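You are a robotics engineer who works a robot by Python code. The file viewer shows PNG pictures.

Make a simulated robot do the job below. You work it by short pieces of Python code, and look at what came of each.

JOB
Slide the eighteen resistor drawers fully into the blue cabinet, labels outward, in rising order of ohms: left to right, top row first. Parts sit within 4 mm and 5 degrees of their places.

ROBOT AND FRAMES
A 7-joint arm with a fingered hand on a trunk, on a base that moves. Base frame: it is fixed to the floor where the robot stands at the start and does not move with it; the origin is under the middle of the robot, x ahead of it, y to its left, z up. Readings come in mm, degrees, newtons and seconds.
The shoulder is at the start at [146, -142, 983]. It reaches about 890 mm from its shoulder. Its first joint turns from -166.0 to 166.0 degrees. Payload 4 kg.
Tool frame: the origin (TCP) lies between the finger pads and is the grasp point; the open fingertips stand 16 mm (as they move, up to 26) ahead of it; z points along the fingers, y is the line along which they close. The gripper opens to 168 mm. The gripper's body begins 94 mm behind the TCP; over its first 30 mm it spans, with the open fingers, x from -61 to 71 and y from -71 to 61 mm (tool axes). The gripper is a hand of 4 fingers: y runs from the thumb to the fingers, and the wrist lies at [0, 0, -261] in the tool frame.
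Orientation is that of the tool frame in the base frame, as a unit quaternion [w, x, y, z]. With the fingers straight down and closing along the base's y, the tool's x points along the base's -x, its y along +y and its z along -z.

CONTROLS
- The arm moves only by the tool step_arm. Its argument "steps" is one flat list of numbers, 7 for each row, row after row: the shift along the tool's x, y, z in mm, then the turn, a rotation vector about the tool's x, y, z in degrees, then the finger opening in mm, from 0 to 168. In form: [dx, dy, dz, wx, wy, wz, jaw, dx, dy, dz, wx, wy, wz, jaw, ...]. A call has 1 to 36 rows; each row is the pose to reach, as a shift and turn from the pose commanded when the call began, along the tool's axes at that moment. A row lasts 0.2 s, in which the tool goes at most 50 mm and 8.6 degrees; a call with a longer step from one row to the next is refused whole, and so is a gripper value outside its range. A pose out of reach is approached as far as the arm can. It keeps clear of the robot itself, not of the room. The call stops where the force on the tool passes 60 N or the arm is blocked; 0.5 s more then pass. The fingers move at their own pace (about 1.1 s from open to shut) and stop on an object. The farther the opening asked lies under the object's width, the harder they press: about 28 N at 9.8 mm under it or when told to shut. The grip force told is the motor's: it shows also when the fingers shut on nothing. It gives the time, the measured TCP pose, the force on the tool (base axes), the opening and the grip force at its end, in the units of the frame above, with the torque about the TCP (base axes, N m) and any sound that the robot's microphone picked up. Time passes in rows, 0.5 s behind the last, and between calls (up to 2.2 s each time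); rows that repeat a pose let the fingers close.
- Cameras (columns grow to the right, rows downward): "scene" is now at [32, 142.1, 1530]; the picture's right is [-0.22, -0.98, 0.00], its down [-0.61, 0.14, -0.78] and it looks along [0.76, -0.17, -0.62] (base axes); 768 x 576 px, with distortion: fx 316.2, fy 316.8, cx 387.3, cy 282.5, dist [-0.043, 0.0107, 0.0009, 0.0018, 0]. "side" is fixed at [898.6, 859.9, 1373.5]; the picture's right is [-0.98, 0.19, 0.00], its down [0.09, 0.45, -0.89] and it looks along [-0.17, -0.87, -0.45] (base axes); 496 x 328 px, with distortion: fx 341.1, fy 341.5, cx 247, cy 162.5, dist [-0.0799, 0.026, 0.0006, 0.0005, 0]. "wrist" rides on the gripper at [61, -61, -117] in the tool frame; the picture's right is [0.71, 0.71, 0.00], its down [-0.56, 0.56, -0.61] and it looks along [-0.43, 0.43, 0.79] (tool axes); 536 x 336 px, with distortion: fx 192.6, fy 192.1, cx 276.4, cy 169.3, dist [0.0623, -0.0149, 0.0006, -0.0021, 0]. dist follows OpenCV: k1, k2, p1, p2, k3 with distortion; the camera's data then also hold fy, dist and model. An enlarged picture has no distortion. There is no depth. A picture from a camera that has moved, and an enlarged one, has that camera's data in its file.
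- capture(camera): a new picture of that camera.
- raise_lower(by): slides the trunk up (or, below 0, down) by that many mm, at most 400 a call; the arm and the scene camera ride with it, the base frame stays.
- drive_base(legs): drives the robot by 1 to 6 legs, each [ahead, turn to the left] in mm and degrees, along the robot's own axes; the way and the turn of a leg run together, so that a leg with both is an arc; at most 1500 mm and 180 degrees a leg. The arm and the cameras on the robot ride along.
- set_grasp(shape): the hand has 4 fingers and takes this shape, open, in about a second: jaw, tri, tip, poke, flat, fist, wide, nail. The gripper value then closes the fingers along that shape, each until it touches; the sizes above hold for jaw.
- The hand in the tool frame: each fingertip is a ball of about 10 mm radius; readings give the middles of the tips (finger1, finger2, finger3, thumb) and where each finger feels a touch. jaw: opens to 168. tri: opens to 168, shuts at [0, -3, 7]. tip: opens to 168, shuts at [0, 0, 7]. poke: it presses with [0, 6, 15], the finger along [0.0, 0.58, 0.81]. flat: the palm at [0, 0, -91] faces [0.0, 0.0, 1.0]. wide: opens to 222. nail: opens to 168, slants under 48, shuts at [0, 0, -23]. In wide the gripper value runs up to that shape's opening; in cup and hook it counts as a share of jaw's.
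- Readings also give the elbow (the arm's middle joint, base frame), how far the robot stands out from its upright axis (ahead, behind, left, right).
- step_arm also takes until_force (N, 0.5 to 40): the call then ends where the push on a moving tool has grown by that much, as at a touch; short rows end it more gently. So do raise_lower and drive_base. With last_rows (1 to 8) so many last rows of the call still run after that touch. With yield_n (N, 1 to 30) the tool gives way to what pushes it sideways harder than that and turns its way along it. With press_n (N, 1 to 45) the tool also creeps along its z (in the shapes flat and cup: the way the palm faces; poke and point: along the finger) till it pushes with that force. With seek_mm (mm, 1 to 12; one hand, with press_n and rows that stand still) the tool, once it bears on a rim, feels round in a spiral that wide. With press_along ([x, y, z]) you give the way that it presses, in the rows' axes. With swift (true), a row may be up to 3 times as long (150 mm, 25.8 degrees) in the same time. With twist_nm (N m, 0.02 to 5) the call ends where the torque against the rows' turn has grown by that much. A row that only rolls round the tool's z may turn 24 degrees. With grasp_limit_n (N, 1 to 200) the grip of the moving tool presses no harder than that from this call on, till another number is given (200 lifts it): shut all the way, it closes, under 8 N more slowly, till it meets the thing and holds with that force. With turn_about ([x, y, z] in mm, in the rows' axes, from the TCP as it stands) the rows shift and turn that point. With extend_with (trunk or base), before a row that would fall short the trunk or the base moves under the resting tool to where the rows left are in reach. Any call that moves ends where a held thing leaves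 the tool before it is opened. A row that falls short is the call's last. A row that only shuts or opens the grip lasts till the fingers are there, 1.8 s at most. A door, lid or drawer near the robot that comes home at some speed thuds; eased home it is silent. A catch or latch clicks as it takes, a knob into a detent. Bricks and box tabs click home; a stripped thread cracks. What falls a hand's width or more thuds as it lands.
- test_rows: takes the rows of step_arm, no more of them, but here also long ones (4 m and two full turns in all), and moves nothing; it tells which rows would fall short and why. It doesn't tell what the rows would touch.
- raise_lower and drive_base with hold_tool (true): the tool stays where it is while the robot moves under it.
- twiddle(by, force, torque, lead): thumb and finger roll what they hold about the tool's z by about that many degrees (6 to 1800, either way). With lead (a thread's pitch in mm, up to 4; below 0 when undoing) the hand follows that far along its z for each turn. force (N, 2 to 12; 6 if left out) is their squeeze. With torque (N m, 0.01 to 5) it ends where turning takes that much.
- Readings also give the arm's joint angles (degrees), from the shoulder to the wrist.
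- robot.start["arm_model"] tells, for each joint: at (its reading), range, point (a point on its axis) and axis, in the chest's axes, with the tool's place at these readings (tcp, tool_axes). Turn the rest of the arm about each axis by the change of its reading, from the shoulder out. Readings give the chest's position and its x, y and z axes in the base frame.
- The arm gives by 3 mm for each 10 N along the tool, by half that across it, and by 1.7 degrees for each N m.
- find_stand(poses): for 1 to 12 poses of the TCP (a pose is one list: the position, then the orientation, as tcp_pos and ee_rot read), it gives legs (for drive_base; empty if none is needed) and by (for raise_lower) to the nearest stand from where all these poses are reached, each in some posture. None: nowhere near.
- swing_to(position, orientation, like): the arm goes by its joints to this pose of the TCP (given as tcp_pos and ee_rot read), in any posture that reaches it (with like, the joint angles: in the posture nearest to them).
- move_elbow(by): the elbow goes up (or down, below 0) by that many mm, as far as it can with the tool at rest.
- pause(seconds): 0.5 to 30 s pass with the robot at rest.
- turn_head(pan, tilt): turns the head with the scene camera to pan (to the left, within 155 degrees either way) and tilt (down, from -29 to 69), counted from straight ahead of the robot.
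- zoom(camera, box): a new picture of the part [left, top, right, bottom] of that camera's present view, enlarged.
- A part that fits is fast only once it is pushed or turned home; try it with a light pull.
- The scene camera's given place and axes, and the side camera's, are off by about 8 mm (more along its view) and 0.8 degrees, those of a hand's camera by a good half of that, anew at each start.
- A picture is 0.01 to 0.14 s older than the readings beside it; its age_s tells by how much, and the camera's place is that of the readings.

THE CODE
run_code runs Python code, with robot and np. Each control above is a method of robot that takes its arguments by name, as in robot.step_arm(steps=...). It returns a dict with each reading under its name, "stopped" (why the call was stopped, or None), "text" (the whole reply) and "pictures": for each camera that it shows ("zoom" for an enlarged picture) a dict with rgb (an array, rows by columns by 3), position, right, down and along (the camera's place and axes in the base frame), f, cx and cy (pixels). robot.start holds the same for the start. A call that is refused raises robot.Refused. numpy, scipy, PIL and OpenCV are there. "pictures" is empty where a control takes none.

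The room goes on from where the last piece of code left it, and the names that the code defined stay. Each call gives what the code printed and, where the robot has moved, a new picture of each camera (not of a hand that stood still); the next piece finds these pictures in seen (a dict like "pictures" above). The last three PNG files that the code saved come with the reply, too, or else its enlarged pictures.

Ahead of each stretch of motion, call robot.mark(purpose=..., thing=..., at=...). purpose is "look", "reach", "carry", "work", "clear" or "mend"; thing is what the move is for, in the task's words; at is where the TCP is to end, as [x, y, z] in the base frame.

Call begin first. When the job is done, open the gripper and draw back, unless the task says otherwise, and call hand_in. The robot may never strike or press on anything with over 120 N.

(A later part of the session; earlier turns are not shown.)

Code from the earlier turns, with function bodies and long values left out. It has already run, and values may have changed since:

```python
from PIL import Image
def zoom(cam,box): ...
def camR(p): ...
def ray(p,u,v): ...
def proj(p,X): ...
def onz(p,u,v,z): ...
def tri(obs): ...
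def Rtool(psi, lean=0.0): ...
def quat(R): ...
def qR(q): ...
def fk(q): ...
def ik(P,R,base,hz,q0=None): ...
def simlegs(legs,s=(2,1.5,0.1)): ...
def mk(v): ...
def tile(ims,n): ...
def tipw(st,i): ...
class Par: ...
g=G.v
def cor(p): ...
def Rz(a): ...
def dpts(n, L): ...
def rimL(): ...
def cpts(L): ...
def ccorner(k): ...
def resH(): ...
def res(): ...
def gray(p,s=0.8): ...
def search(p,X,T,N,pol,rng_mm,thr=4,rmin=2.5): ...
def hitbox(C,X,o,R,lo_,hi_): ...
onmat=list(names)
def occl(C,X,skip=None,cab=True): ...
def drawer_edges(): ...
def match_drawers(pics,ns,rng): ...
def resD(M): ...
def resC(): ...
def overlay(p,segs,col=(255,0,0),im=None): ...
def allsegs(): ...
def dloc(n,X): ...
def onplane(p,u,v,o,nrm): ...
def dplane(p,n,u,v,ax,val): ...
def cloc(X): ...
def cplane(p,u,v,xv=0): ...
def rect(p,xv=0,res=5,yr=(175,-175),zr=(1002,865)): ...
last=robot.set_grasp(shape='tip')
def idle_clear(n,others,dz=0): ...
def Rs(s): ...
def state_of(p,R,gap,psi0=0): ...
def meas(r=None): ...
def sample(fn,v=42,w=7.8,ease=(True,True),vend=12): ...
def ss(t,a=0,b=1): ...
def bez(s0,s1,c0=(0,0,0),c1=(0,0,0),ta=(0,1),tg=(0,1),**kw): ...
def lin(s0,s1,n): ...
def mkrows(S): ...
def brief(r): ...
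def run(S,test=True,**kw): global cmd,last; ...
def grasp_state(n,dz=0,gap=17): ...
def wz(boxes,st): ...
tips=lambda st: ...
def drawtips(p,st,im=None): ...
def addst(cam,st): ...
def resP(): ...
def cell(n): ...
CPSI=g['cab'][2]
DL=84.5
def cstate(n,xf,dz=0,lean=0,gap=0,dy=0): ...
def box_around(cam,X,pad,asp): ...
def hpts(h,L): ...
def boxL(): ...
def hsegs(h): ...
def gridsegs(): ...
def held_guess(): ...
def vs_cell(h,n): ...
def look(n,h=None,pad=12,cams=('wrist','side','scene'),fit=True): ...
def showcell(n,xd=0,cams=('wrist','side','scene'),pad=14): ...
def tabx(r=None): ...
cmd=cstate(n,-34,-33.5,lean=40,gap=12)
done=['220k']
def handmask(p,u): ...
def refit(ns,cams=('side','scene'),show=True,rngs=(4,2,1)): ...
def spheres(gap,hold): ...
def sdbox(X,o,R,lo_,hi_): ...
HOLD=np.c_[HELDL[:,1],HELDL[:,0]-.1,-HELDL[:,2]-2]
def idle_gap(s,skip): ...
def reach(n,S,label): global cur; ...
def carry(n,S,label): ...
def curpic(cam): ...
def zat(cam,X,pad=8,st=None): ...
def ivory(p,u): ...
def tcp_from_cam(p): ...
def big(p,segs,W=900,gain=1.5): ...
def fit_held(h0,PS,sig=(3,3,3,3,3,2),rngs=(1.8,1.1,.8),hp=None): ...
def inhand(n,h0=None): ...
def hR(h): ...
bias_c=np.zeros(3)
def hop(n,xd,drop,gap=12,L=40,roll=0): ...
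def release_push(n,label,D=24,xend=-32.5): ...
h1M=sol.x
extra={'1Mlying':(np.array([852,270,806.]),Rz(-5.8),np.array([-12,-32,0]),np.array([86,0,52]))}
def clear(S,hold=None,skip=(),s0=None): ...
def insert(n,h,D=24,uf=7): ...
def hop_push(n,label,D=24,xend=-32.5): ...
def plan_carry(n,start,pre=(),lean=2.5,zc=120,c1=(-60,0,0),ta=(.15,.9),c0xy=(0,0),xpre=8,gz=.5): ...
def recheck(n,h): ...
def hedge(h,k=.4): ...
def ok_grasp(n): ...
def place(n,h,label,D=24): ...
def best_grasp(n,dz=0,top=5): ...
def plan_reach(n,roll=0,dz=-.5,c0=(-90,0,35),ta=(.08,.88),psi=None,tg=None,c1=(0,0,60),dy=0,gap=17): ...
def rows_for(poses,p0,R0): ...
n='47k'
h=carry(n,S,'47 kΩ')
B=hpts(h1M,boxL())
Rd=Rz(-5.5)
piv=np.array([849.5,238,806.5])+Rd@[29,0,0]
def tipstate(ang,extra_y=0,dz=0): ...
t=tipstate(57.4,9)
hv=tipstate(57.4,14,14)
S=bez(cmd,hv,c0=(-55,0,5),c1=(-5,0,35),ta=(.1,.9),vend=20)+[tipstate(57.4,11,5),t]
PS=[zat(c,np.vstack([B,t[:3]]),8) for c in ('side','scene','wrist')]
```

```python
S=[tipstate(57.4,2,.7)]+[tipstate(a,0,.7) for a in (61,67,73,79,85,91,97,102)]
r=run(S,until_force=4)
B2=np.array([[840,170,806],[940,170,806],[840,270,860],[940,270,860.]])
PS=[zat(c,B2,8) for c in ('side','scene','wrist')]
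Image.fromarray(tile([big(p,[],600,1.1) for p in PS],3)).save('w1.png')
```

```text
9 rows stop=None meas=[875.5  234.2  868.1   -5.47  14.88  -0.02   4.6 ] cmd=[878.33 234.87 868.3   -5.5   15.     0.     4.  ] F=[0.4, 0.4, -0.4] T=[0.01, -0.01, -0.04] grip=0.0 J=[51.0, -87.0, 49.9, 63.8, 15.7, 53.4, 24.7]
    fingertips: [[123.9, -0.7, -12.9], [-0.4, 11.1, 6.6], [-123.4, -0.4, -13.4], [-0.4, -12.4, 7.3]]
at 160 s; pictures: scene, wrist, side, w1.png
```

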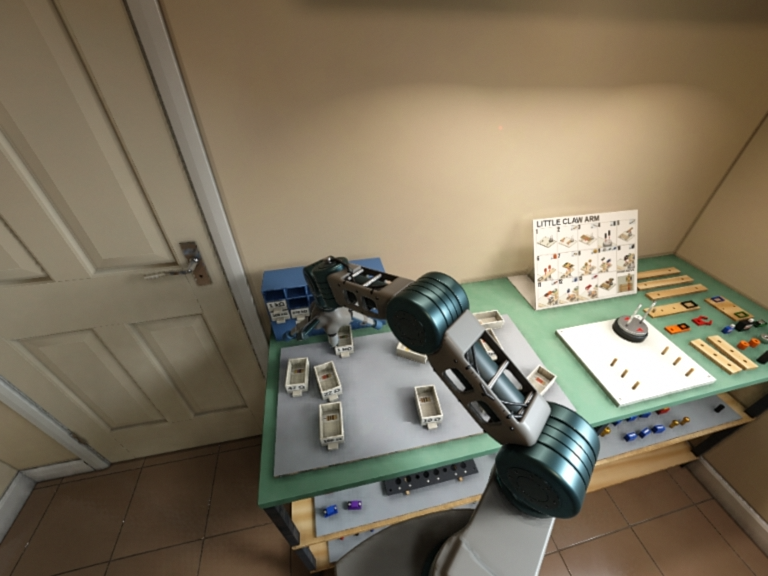

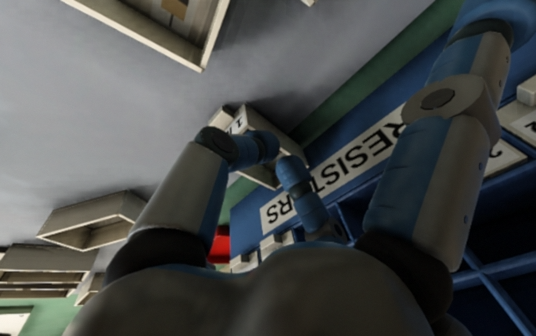

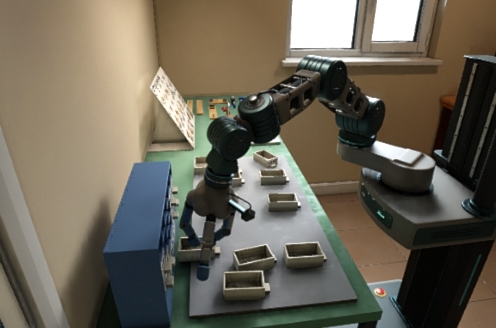

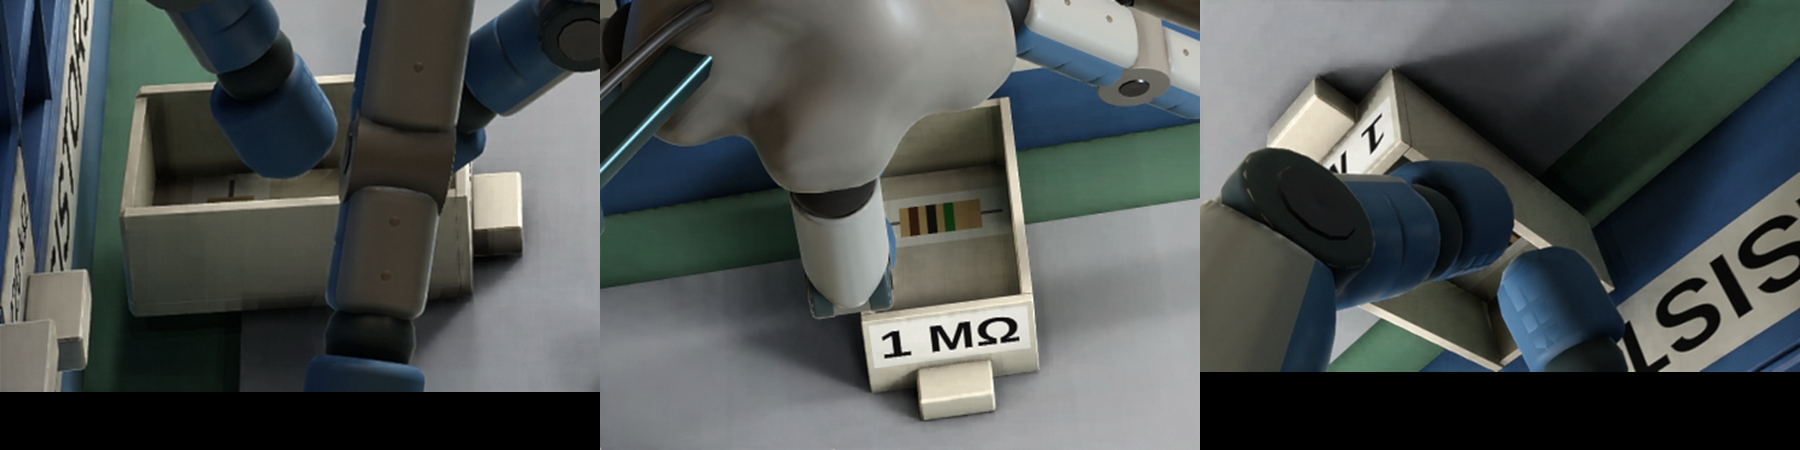

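```python
f_=600/PS[1]['rgb'].shape[1];X=np.array([onz(cor(PS[1]),u/f_,v/f_,g['zr'][0]) for u,v in [(263,320),(432,301),(407,97)]]);print(X)
d=X[2]-X[1];g['d1M'][:]=np.r_[X[:2,:2].mean(0),np.degrees(np.arctan2(d[1],d[0]))]
extra.clear();n='1M';onmat.append(n);refit([n],cams=('side','scene','wrist'))
best_grasp(n,top=3);print(cloc(dpts(n,rimL())))
S=plan_reach(n,roll=1,c0=(-10,0,8),ta=(0,1),c1=(0,0,8));print(np.array(S).round())
```

```text
[[850.65 236.29 838.19]
 [844.4  187.64 838.19]
 [927.83 179.   838.19]]
1M [847.04 212.28  -6.11] moved [-0.48  0.32 -0.2 ] pts [42, 44, 26] med 0.86
(np.float64(20.0), 0.0, 0, [(22.4, '47'), (34.7, '470k')])
(np.float64(19.85), 1.0, 0, [(23.2, '47'), (33.8, '470k')])
(np.float64(19.85), -1.0, 0, [(21.9, '47'), (35.7, '470k')])
[[-95.5   -2.22 838.19]
 [-97.82 -52.41 838.19]
 [-13.15 -56.32 838.19]
 [-10.83  -6.13 838.19]]
idle [(23.0, '47'), (33.6, '470k')]
6 24:cab 30:cab 33:cab 26:47 18:47 14:47
[[865. 228. 874.  -6.  10.   0.   8.]
 [854. 219. 873.  -6.   5.   1.  13.]
 [849. 212. 868.  -6.   0.   1.  17.]
 [849. 212. 855.  -6.   0.   1.  17.]
 [849. 212. 845.  -6.   0.   1.  17.]
 [849. 212. 838.  -6.   0.   1.  17.]]
at 160 s; pictures: w2.png
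```

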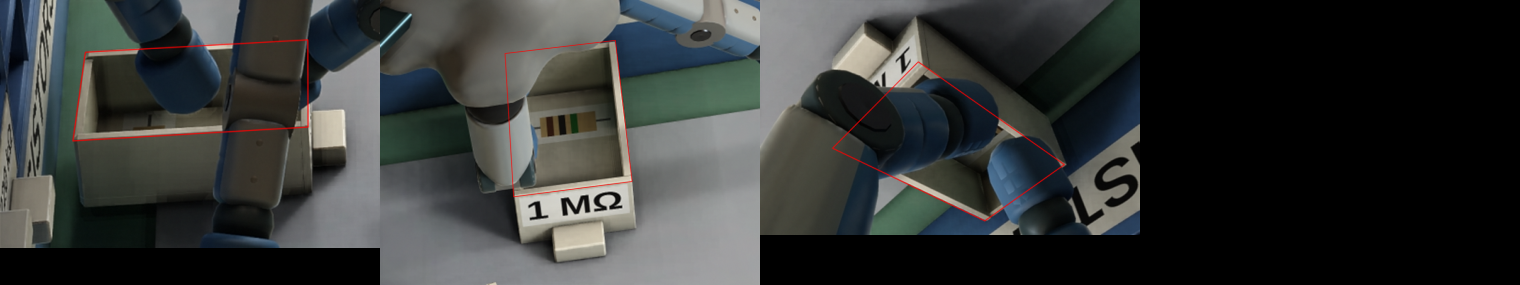

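```python
reach(n,S,'1 MΩ');ok_grasp(n)
def plan_carry(n,start,pre=(),lean=4,zc=120,c1=(-60,0,0),ta=(.15,.9),c0xy=(0,0),xpre=8,gz=.5,up=(0,0,15),run_in=(24,13,5,0)):
    c=start.copy();c[6]=0;u1=c.copy();u1[:3]+=up
    t=cstate(n,-DL-xpre,gz-2.5,lean=lean);t[5]=c[5];t[:3]-=bias_c
    a=t.copy();a[:3]-=Rz(CPSI)@[run_in[0],0,0]
    S=list(pre)+[c,u1]+bez(u1,a,c0=(*c0xy,zc),c1=Rz(CPSI)@np.array(c1,float),ta=ta,vend=20)
    for d in run_in[1:]: x=t.copy();x[:3]-=Rz(CPSI)@[d,0,0];S.append(x)
    print(len(S),clear(S,hold=HOLD,skip=[n]));return S
S=plan_carry(n,cmd,lean=3,zc=25,c0xy=(-8,0),c1=(-8,0,-12),up=(-4,0,15),run_in=(12,5,0));h=carry(n,S,'1 MΩ')
```

```text
6 rows stop=None meas=[847.7  212.1  838.7   -6.16  -0.3    1.04  17.6 ] cmd=[848.54 212.12 837.69  -6.11   0.     1.    17.  ] F=[-0.2, -0.8, 0.4] T=[0.02, 0.01, 0.0] grip=0.0 J=[48.0, -75.6, 53.8, 61.0, -2.5, 64.9, 33.0]
    fingertips: [[123.9, -0.7, -12.9], [0.3, 17.9, 6.3], [-123.4, -0.4, -13.4], [0.0, -18.0, 6.7]]
tcp in drawer frame [ 0.67 -0.11  0.51] yaw -0.052123515175065194
7 10:cab 12:cab 15:47 21:tab2.2M 19:cab 12:cab 7:cab
7 rows stop=None meas=[852.5  211.   913.7   -3.51   2.48   0.97   0.5 ] cmd=[851.15 211.21 914.    -3.47   3.     1.     0.  ] F=[-0.1, 0.7, -0.5] T=[0.0, 0.03, 0.0] grip=28.4 J=[48.0, -76.5, 46.6, 58.7, 0.7, 72.0, 28.2]
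    fingertips: [[98.6, -0.9, 4.6], [0.3, 9.0, 5.9], [-98.3, 0.2, 3.8], [1.1, -5.7, 5.0]] | touch: [-, [0.0, 3.3, 6.4], -, [0.0, -0.5, 5.8]]
err [ 1.36 -0.12 -0.3 ]
fit [51, 43, 33] [127, 127, 126, 126, 126, 116, 94, 86, 86] (array([-6.96,  0.86,  0.5 ]), array([-91.46,   0.85,  -0.28]), array([ 0.  , -0.53, -0.24])) in tool [ 1.08 -0.39 -2.02] wrist off [ 0.56  0.43 -1.95]
at 164 s; pictures: scene, wrist, side, w0.png, w1.png
```

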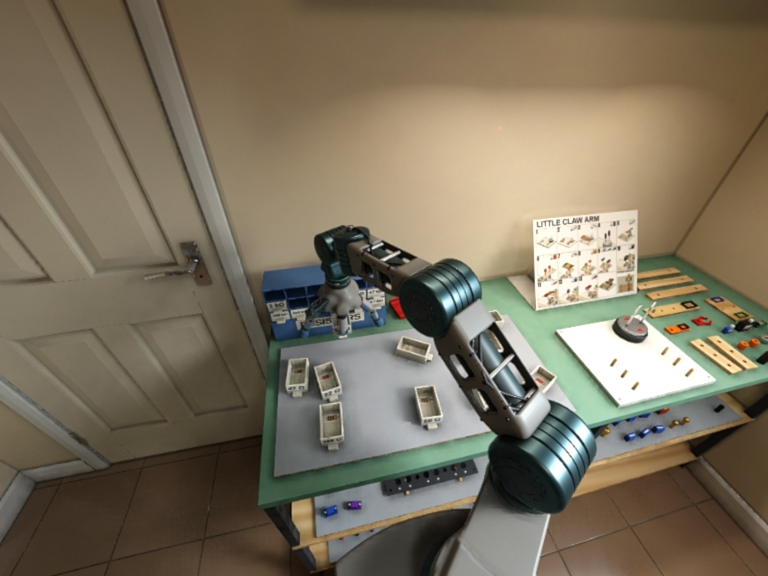

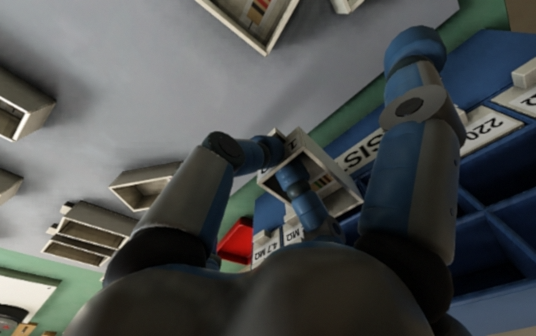

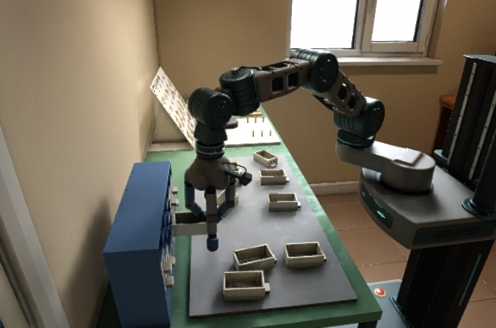

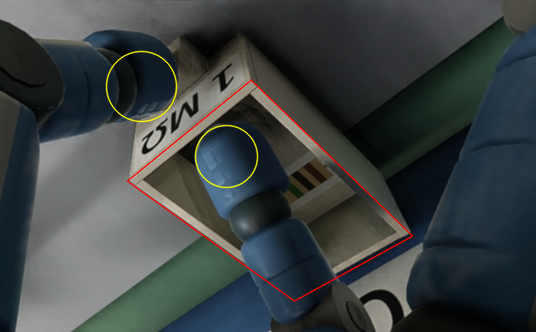

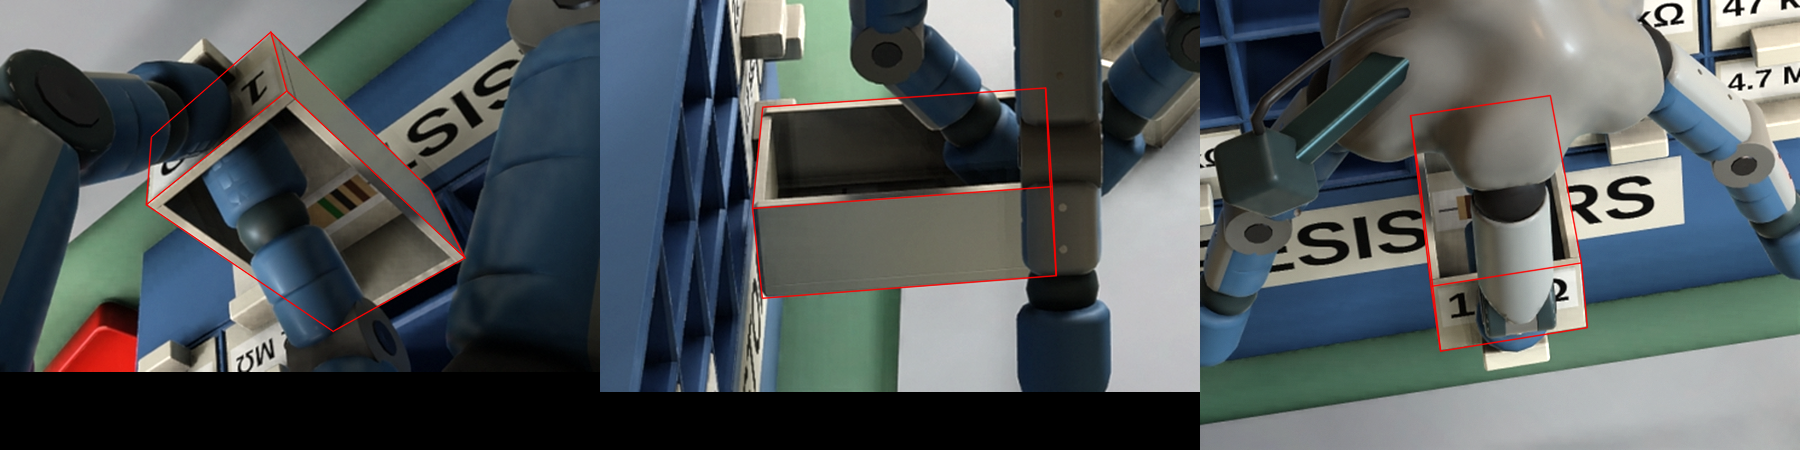

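```python
r=place(n,h,'1 MΩ')
n='470k';refit([n,'10'],show=False);bg=best_grasp(n,top=3);S=plan_reach(n,roll=bg[1],dy=bg[2],c0=(-110,0,35))
```

```text
7 rows stop=None meas=[881.8  207.6  909.9   -3.47   5.31   1.3   12.6 ] cmd=[881.45 208.37 909.92  -3.48   5.77   1.24  12.  ] F=[0.3, -0.3, 0.0] T=[0.03, -0.03, -0.03] grip=0.1 J=[45.2, -72.8, 48.8, 56.0, 4.1, 69.8, 24.1]
    fingertips: [[116.9, 0.3, -6.8], [0.3, 15.5, 5.8], [-119.3, 0.1, -6.9], [-0.2, -14.7, 5.9]]
tcp cab [-61.68  -1.75   9.9 ]
8:cab 19:cab 40:cab 63:cab 48:22 35:47
6 rows stop=None meas=[836.2  211.7  875.9   -3.4   39.79   0.11  12.5 ] cmd=[837.17 212.05 875.15  -3.47  40.     0.    12.  ] F=[0.4, 0.9, 0.6] T=[-0.02, -0.01, 0.02] grip=0.0 J=[72.0, -116.9, 40.7, 90.6, 28.2, 16.3, 29.4]
    fingertips: [[124.2, -0.3, -12.5], [0.3, 15.5, 5.8], [-124.2, -0.2, -12.1], [-0.2, -16.3, 7.6]]
11 rows stop=None meas=[910.4  208.8  884.1   -3.3   39.76   0.07  11.1 ] cmd=[911.04 207.58 882.    -3.47  40.     0.    12.  ] F=[-4.1, -1.0, 0.5] T=[-0.04, -0.02, 0.01] grip=0.0 J=[65.1, -104.3, 47.7, 76.1, 25.8, 21.4, 22.4]
    fingertips: [[124.2, -0.3, -12.5], [0.5, 11.0, 4.8], [-124.2, -0.2, -12.1], [-0.2, -16.3, 7.6]] | touch: [-, [-0.2, 20.8, 7.9], -, -]
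tcp cab [-33.21   1.18 -15.9 ] touch [-12.17 -27.09 891.33]
470k [772.25  -9.74  53.  ] moved [0.3  0.01 0.12] pts [14] med 0.28
10 [586.39  54.85  -8.47] moved [-0.26  0.52 -0.25] pts [80, 80] med 0.67
(np.float64(17.68), 4.0, -6, [(19.0, '10'), (63.4, '4.7k')])
(np.float64(16.64), 4.0, -3, [(17.6, '10'), (61.3, '4.7k')])
(np.float64(16.13), 3.0, -6, [(17.3, '10'), (63.4, '4.7k')])
idle [(18.7, '10'), (63.4, '4.7k')]
15 8:tab1M 35:tab1M 55:tab22k 66:tab22k 73:22 78:22 85:mat 84:mat 81:mat 72:10 54:10 40:10 27:10 17:10 10:10
at 172 s; pictures: scene, wrist, side, w0.png, w1.png
```

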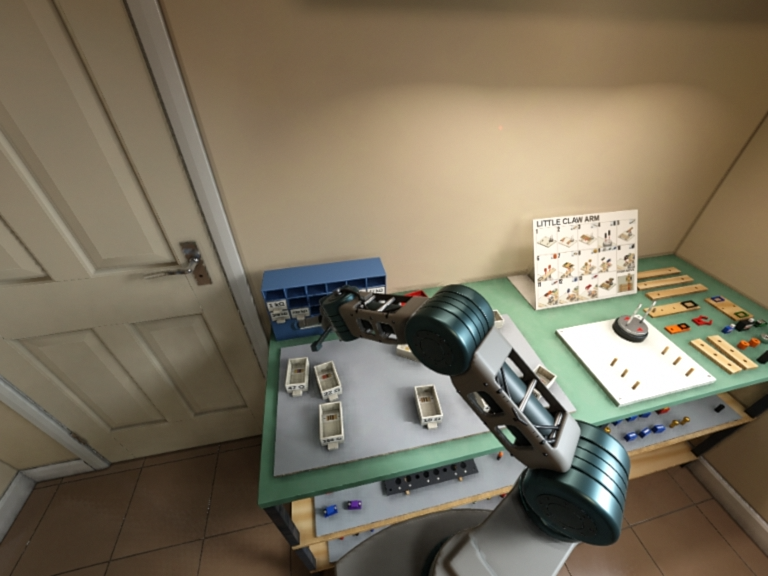

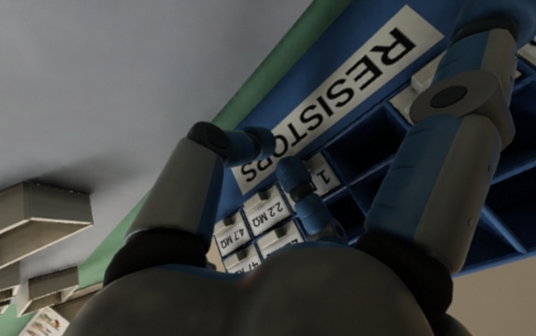

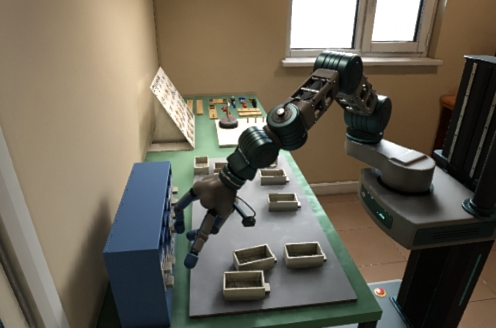

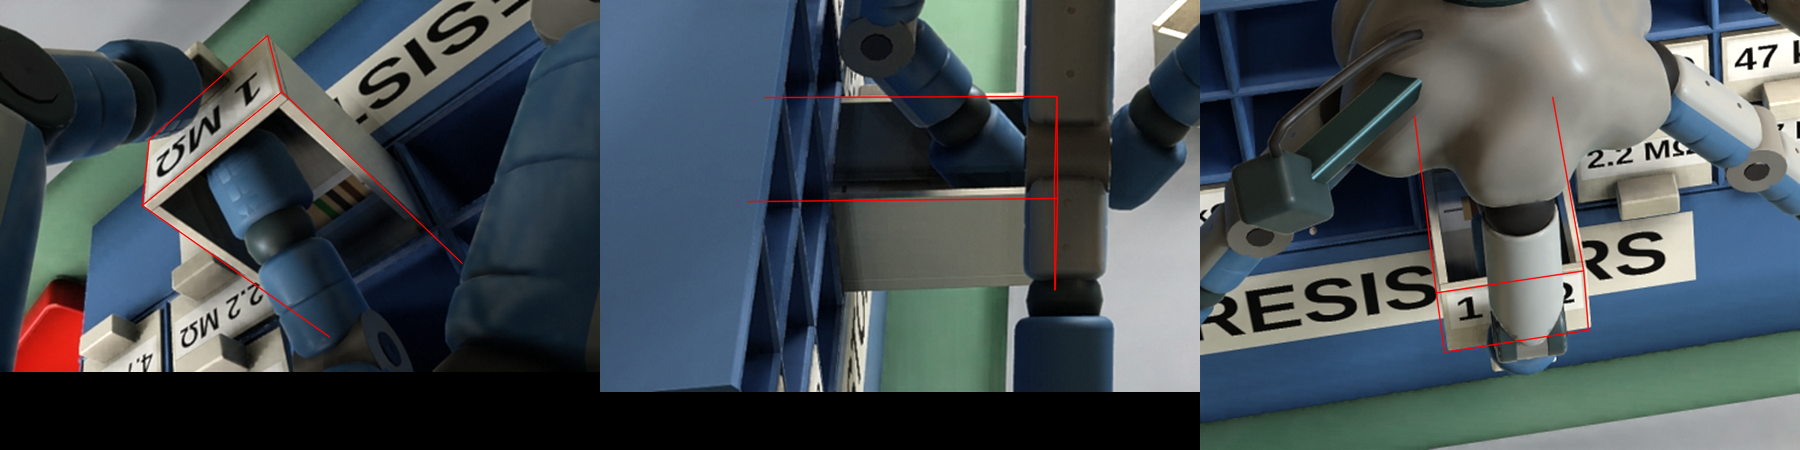

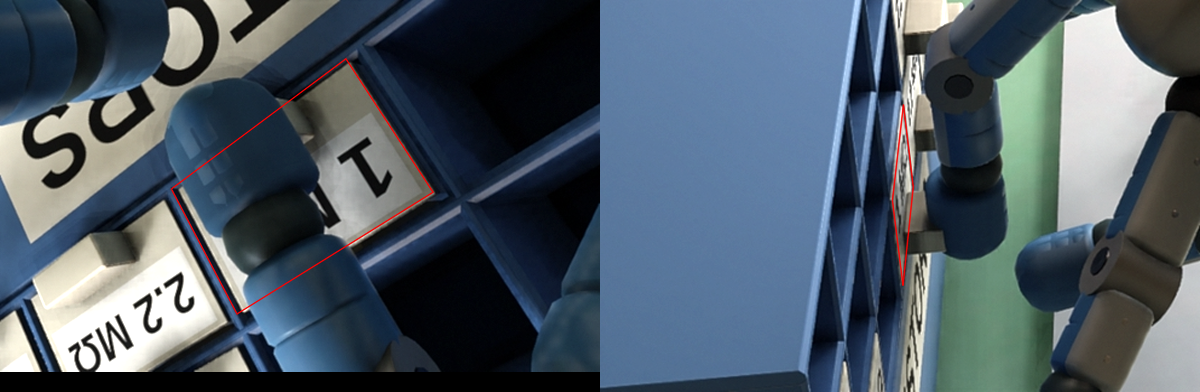

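```python
S=plan_reach(n,roll=3.5,c0=(-110,0,35));reach(n,S,'470 kΩ');ok_grasp(n)
S=plan_carry(n,cmd,lean=4,zc=90,c1=(-45,-15,0),ta=(.12,.85));h=carry(n,S,'470 kΩ')
```

```text
idle [(15.0, '10'), (59.2, '4.7k')]
15 8:tab1M 35:tab1M 56:tab22k 67:tab22k 73:22 77:22 85:mat 84:mat 81:mat 72:10 53:10 38:10 25:10 15:10 8:10
15 rows stop=None meas=[771.3  -10.   837.8   52.92  -0.08   3.84  14.2 ] cmd=[772.86  -8.55 837.69  52.89   0.     3.5   17.  ] F=[-1.0, -0.2, -0.9] T=[-0.01, -0.04, -0.01] grip=0.0 J=[76.4, -81.4, 45.0, 77.1, -4.9, 60.8, -46.7]
    fingertips: [[124.2, -0.3, -12.5], [-0.1, 16.9, 7.9], [-124.2, -0.2, -12.1], [-0.4, -16.7, 7.2]]
tcp in drawer frame [-0.6   0.37 -0.39] yaw 0.02850568114379115
16 8:10 16:10 23:10 44:10 67:tab47k 61:tab47k 57:tab2.2M 52:tab2.2M 48:tab2.2M 43:tab1M 37:tab1M 31:tab1M 25:tab220k 19:tab220k 11:cab 6:cab
16 rows stop=None meas=[854.7  267.4  915.5   -3.52   3.79   3.52   0.4 ] cmd=[854.5  266.51 914.    -3.47   4.     3.5    0.  ] F=[0.8, 0.3, -0.1] T=[-0.02, 0.01, 0.01] grip=27.7 J=[41.5, -73.7, 46.2, 58.8, -2.6, 69.8, 35.2]
    fingertips: [[97.1, 0.4, 5.5], [-0.7, 7.7, 6.2], [-97.3, -0.4, 5.2], [0.6, -6.8, 5.1]] | touch: [-, [0.0, 2.7, 6.6], -, [-0.4, -1.7, 5.3]]
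err [0.15 0.9  1.5 ]
fit [53, 46, 30] [129, 129, 129, 129, 129, 129, 123, 101, 99] (array([-8.66, -0.05,  1.24]), array([-93.16,   0.11,   2.4 ]), array([-0.1 ,  0.78, -0.55])) in tool [-0.46 -0.39 -2.96] wrist off [-0.14  0.68 -1.03]
at 179 s; pictures: scene, wrist, side, w0.png, w1.png
```

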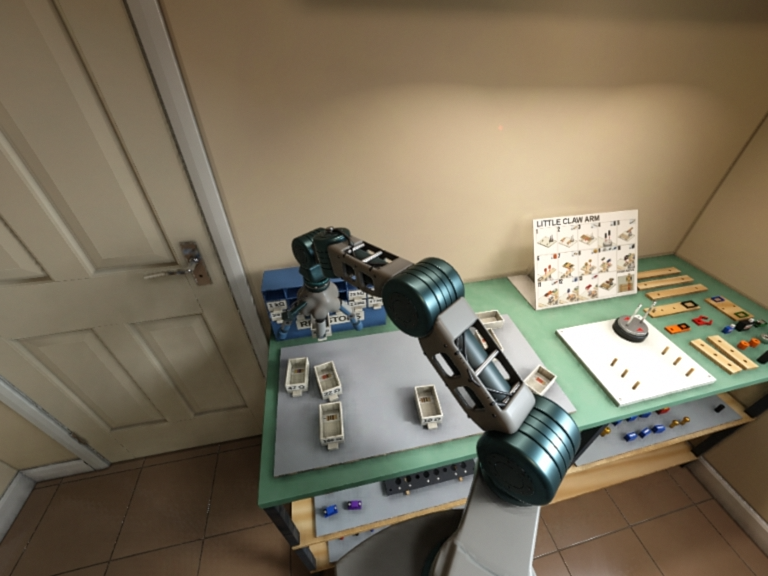

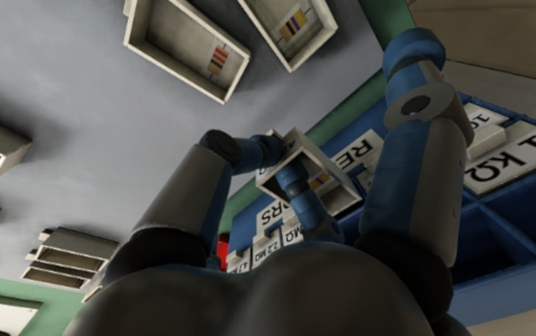

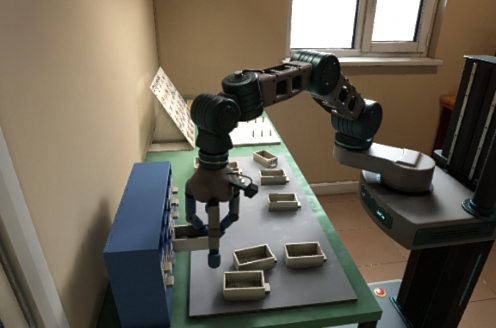

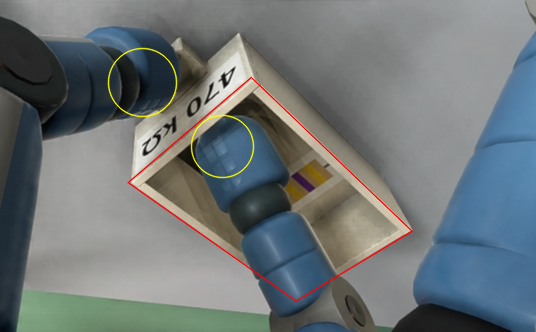

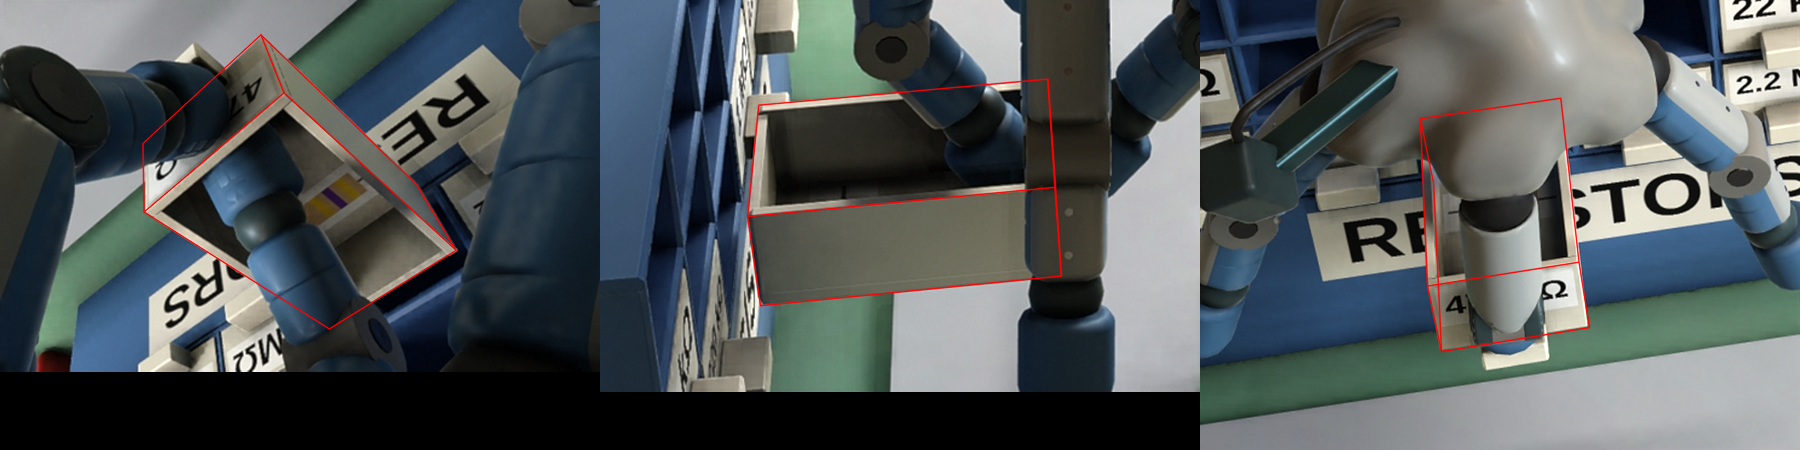

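```python
r=place(n,h,'470 kΩ')
n='4.7k';refit([n,'220','2.2k','470','10k'],show=True);bg=best_grasp(n,top=2);S=plan_reach(n,roll=-1)
```

```text
7 rows stop=None meas=[886.2  264.2  907.7   -3.44   7.84   3.98  11.7 ] cmd=[886.35 264.71 908.05  -3.41   8.08   4.05  12.  ] F=[-0.6, -0.4, 0.6] T=[-0.04, 0.03, 0.03] grip=0.0 J=[39.9, -71.6, 48.6, 56.8, 1.9, 65.9, 30.1]
    fingertips: [[115.4, -0.5, -5.0], [-0.4, 14.3, 6.2], [-116.4, -0.6, -5.6], [0.2, -13.9, 5.6]] | touch: [-, -, -, [-5.6, -14.0, 16.6]]
tcp cab [-60.71  -0.38   7.7 ]
Traceback (most recent call last):
  File "code70", line 1, in <module>
    r=place(n,h,'470 kΩ')
      ~~~~~^^^^^^^^^^^^^^
  File "code52", line 2, in place
    r=insert(n,hedge(h),D=D);assert not r['stopped'];os.replace('w1.png','w0.png');return hop_push(n,label,D=D)
                                                                                          ~~~~~~~~^^^^^^^^^^^^^
  File "code46", line 2, in hop_push
    assert not any(last.get('touch') or []) and last['finger_force']<2
           ^^^^^^^^^^^^^^^^^^^^^^^^^^^^^^^^^^^^^^^^^^^^^^^^^^^^^^^^^^^
AssertionError
at 182 s; pictures: scene, wrist, side, w0.png
```

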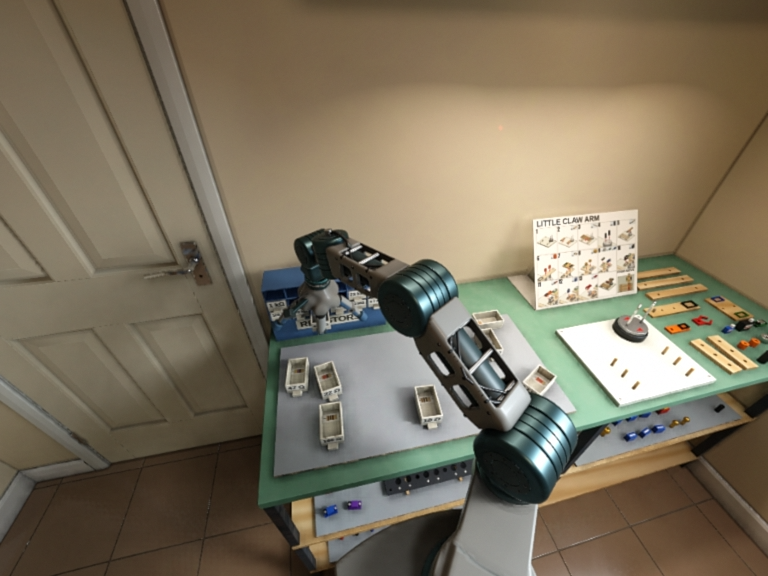

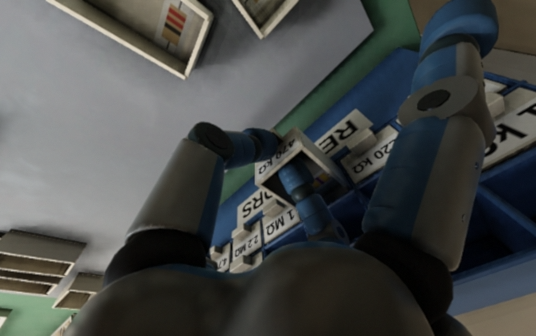

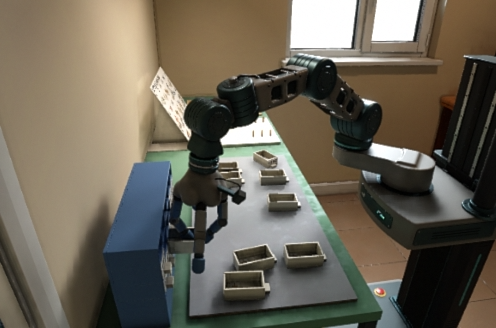

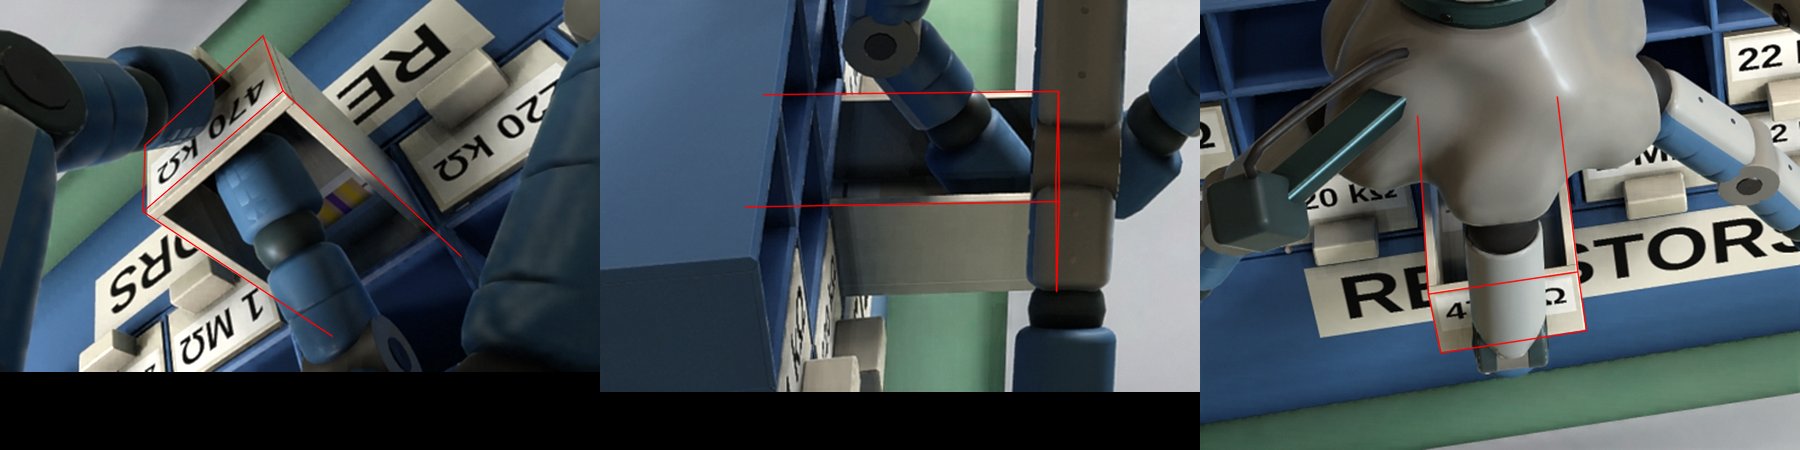

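```python
def free_fingers():
    return last['finger_force']<2 and all((t is None) or t[2]>12 for t in (last.get('touch') or []))
def hop_push(n,label,D=24,xend=-32.5):
    assert free_fingers()
    xd=D-DL-1;drop=-1.2-(DL-D)*2.1/(D-1.5) if D<44 else -1.2
    S=hop(n,xd,drop,roll=cmd[5]);print(clear(S))
    robot.mark(purpose='reach',thing='tab of the '+label+' drawer',at=[float(x) for x in S[-1][:3]])
    r=run(S)
    assert not r['stopped'] and np.abs(r['ft_force']).max()<2.5
    robot.mark(purpose='work',thing=label+' drawer',at=[float(x) for x in cstate(n,-36,-34)[:3]])
    x0=xd-45;xs=list(np.linspace(x0,-44,int(np.ceil((-44-x0)/9.9))+1)[1:])+[-40,-37,-34.5,xend]
    S=[cstate(n,x,np.interp(x,[xd-41,xd-16],[drop-34,-34]),lean=40,gap=12) for x in xs]
    r=run(S,until_force=10)
    print('tcp cab',cloc(meas()[:3])-cell(n),'touch',tabx())
    if n not in done: done.append(n)
    h0=np.r_[cpts(cell(n)+[0,0,16-1.2])[0],CPSI,0,0];B=hpts(h0,boxL())[[0,1,5,4,0]]
    Image.fromarray(tile([big(zat(c,B,14),[B],600,1.3) for c in ('wrist','side')],2)).save('w1.png');return r
r=hop_push(n,'470 kΩ')
n='4.7k';refit([n,'220','2.2k','470','10k'],show=True);bg=best_grasp(n,top=2);S=plan_reach(n,roll=-1)
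```

```text
8:cab 19:cab 40:cab 59:22 35:22 19:22
6 rows stop=None meas=[841.9  266.8  875.5   -3.8   39.79   0.25  13.1 ] cmd=[840.52 267.35 875.15  -3.47  40.     0.    12.  ] F=[-0.1, -0.4, 0.4] T=[0.0, 0.01, -0.01] grip=0.1 J=[62.0, -114.0, 44.1, 85.9, 32.8, 19.7, 33.0]
    fingertips: [[123.9, 0.3, -12.2], [-0.4, 14.3, 6.2], [-123.8, -0.5, -12.5], [0.3, -15.4, 5.9]]
11 rows stop=None meas=[912.3  262.2  882.8   -3.67  39.89   0.12  12.4 ] cmd=[914.39 262.88 882.    -3.47  40.     0.    12.  ] F=[-4.5, 1.0, 0.6] T=[0.01, -0.06, 0.0] grip=0.0 J=[53.6, -99.2, 48.7, 75.2, 30.1, 22.8, 26.0]
    fingertips: [[123.9, 0.3, -12.2], [-0.5, 12.0, 5.0], [-123.8, -0.5, -12.5], [0.3, -15.4, 5.9]] | touch: [-, [0.2, 21.1, 8.0], -, -]
tcp cab [-34.54  -0.8  -17.2 ] touch [-13.22  26.6  890.2 ]
4.7k [ 724.15 -115.21   -0.98] moved [ 0.29 -0.31  0.18] pts [40] med 0.16
220 [ 718.51 -188.04   -6.13] moved [-0.03 -0.07 -0.07] pts [58, 57] med 0.44
2.2k [ 587.73 -210.73  -65.67] moved [-0.42  0.49  0.1 ] pts [61] med 0.27
470 [574.64 -98.86  -6.63] moved [ 0.1   1.55 -0.56] pts [21] med 0.43
10k [ 839.88 -279.76   85.67] moved [-0.16 -0.59  0.08] pts [63, 71] med 0.44
(np.float64(20.0), 0.0, 0, [(63.3, '10'), (20.6, '220')])
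(np.float64(19.85), 1.0, 0, [(63.7, '10'), (20.1, '220')])
idle [(62.8, '10'), (21.0, '220')]
16 8:tab470k 34:tab470k 55:tab1M 67:tab22k 70:22 73:22 85:mat 84:mat 73:220 65:220 57:220 49:220 39:220 28:220 21:220 16:mat
at 188 s; pictures: scene, wrist, side, w1.png, w2.png
```

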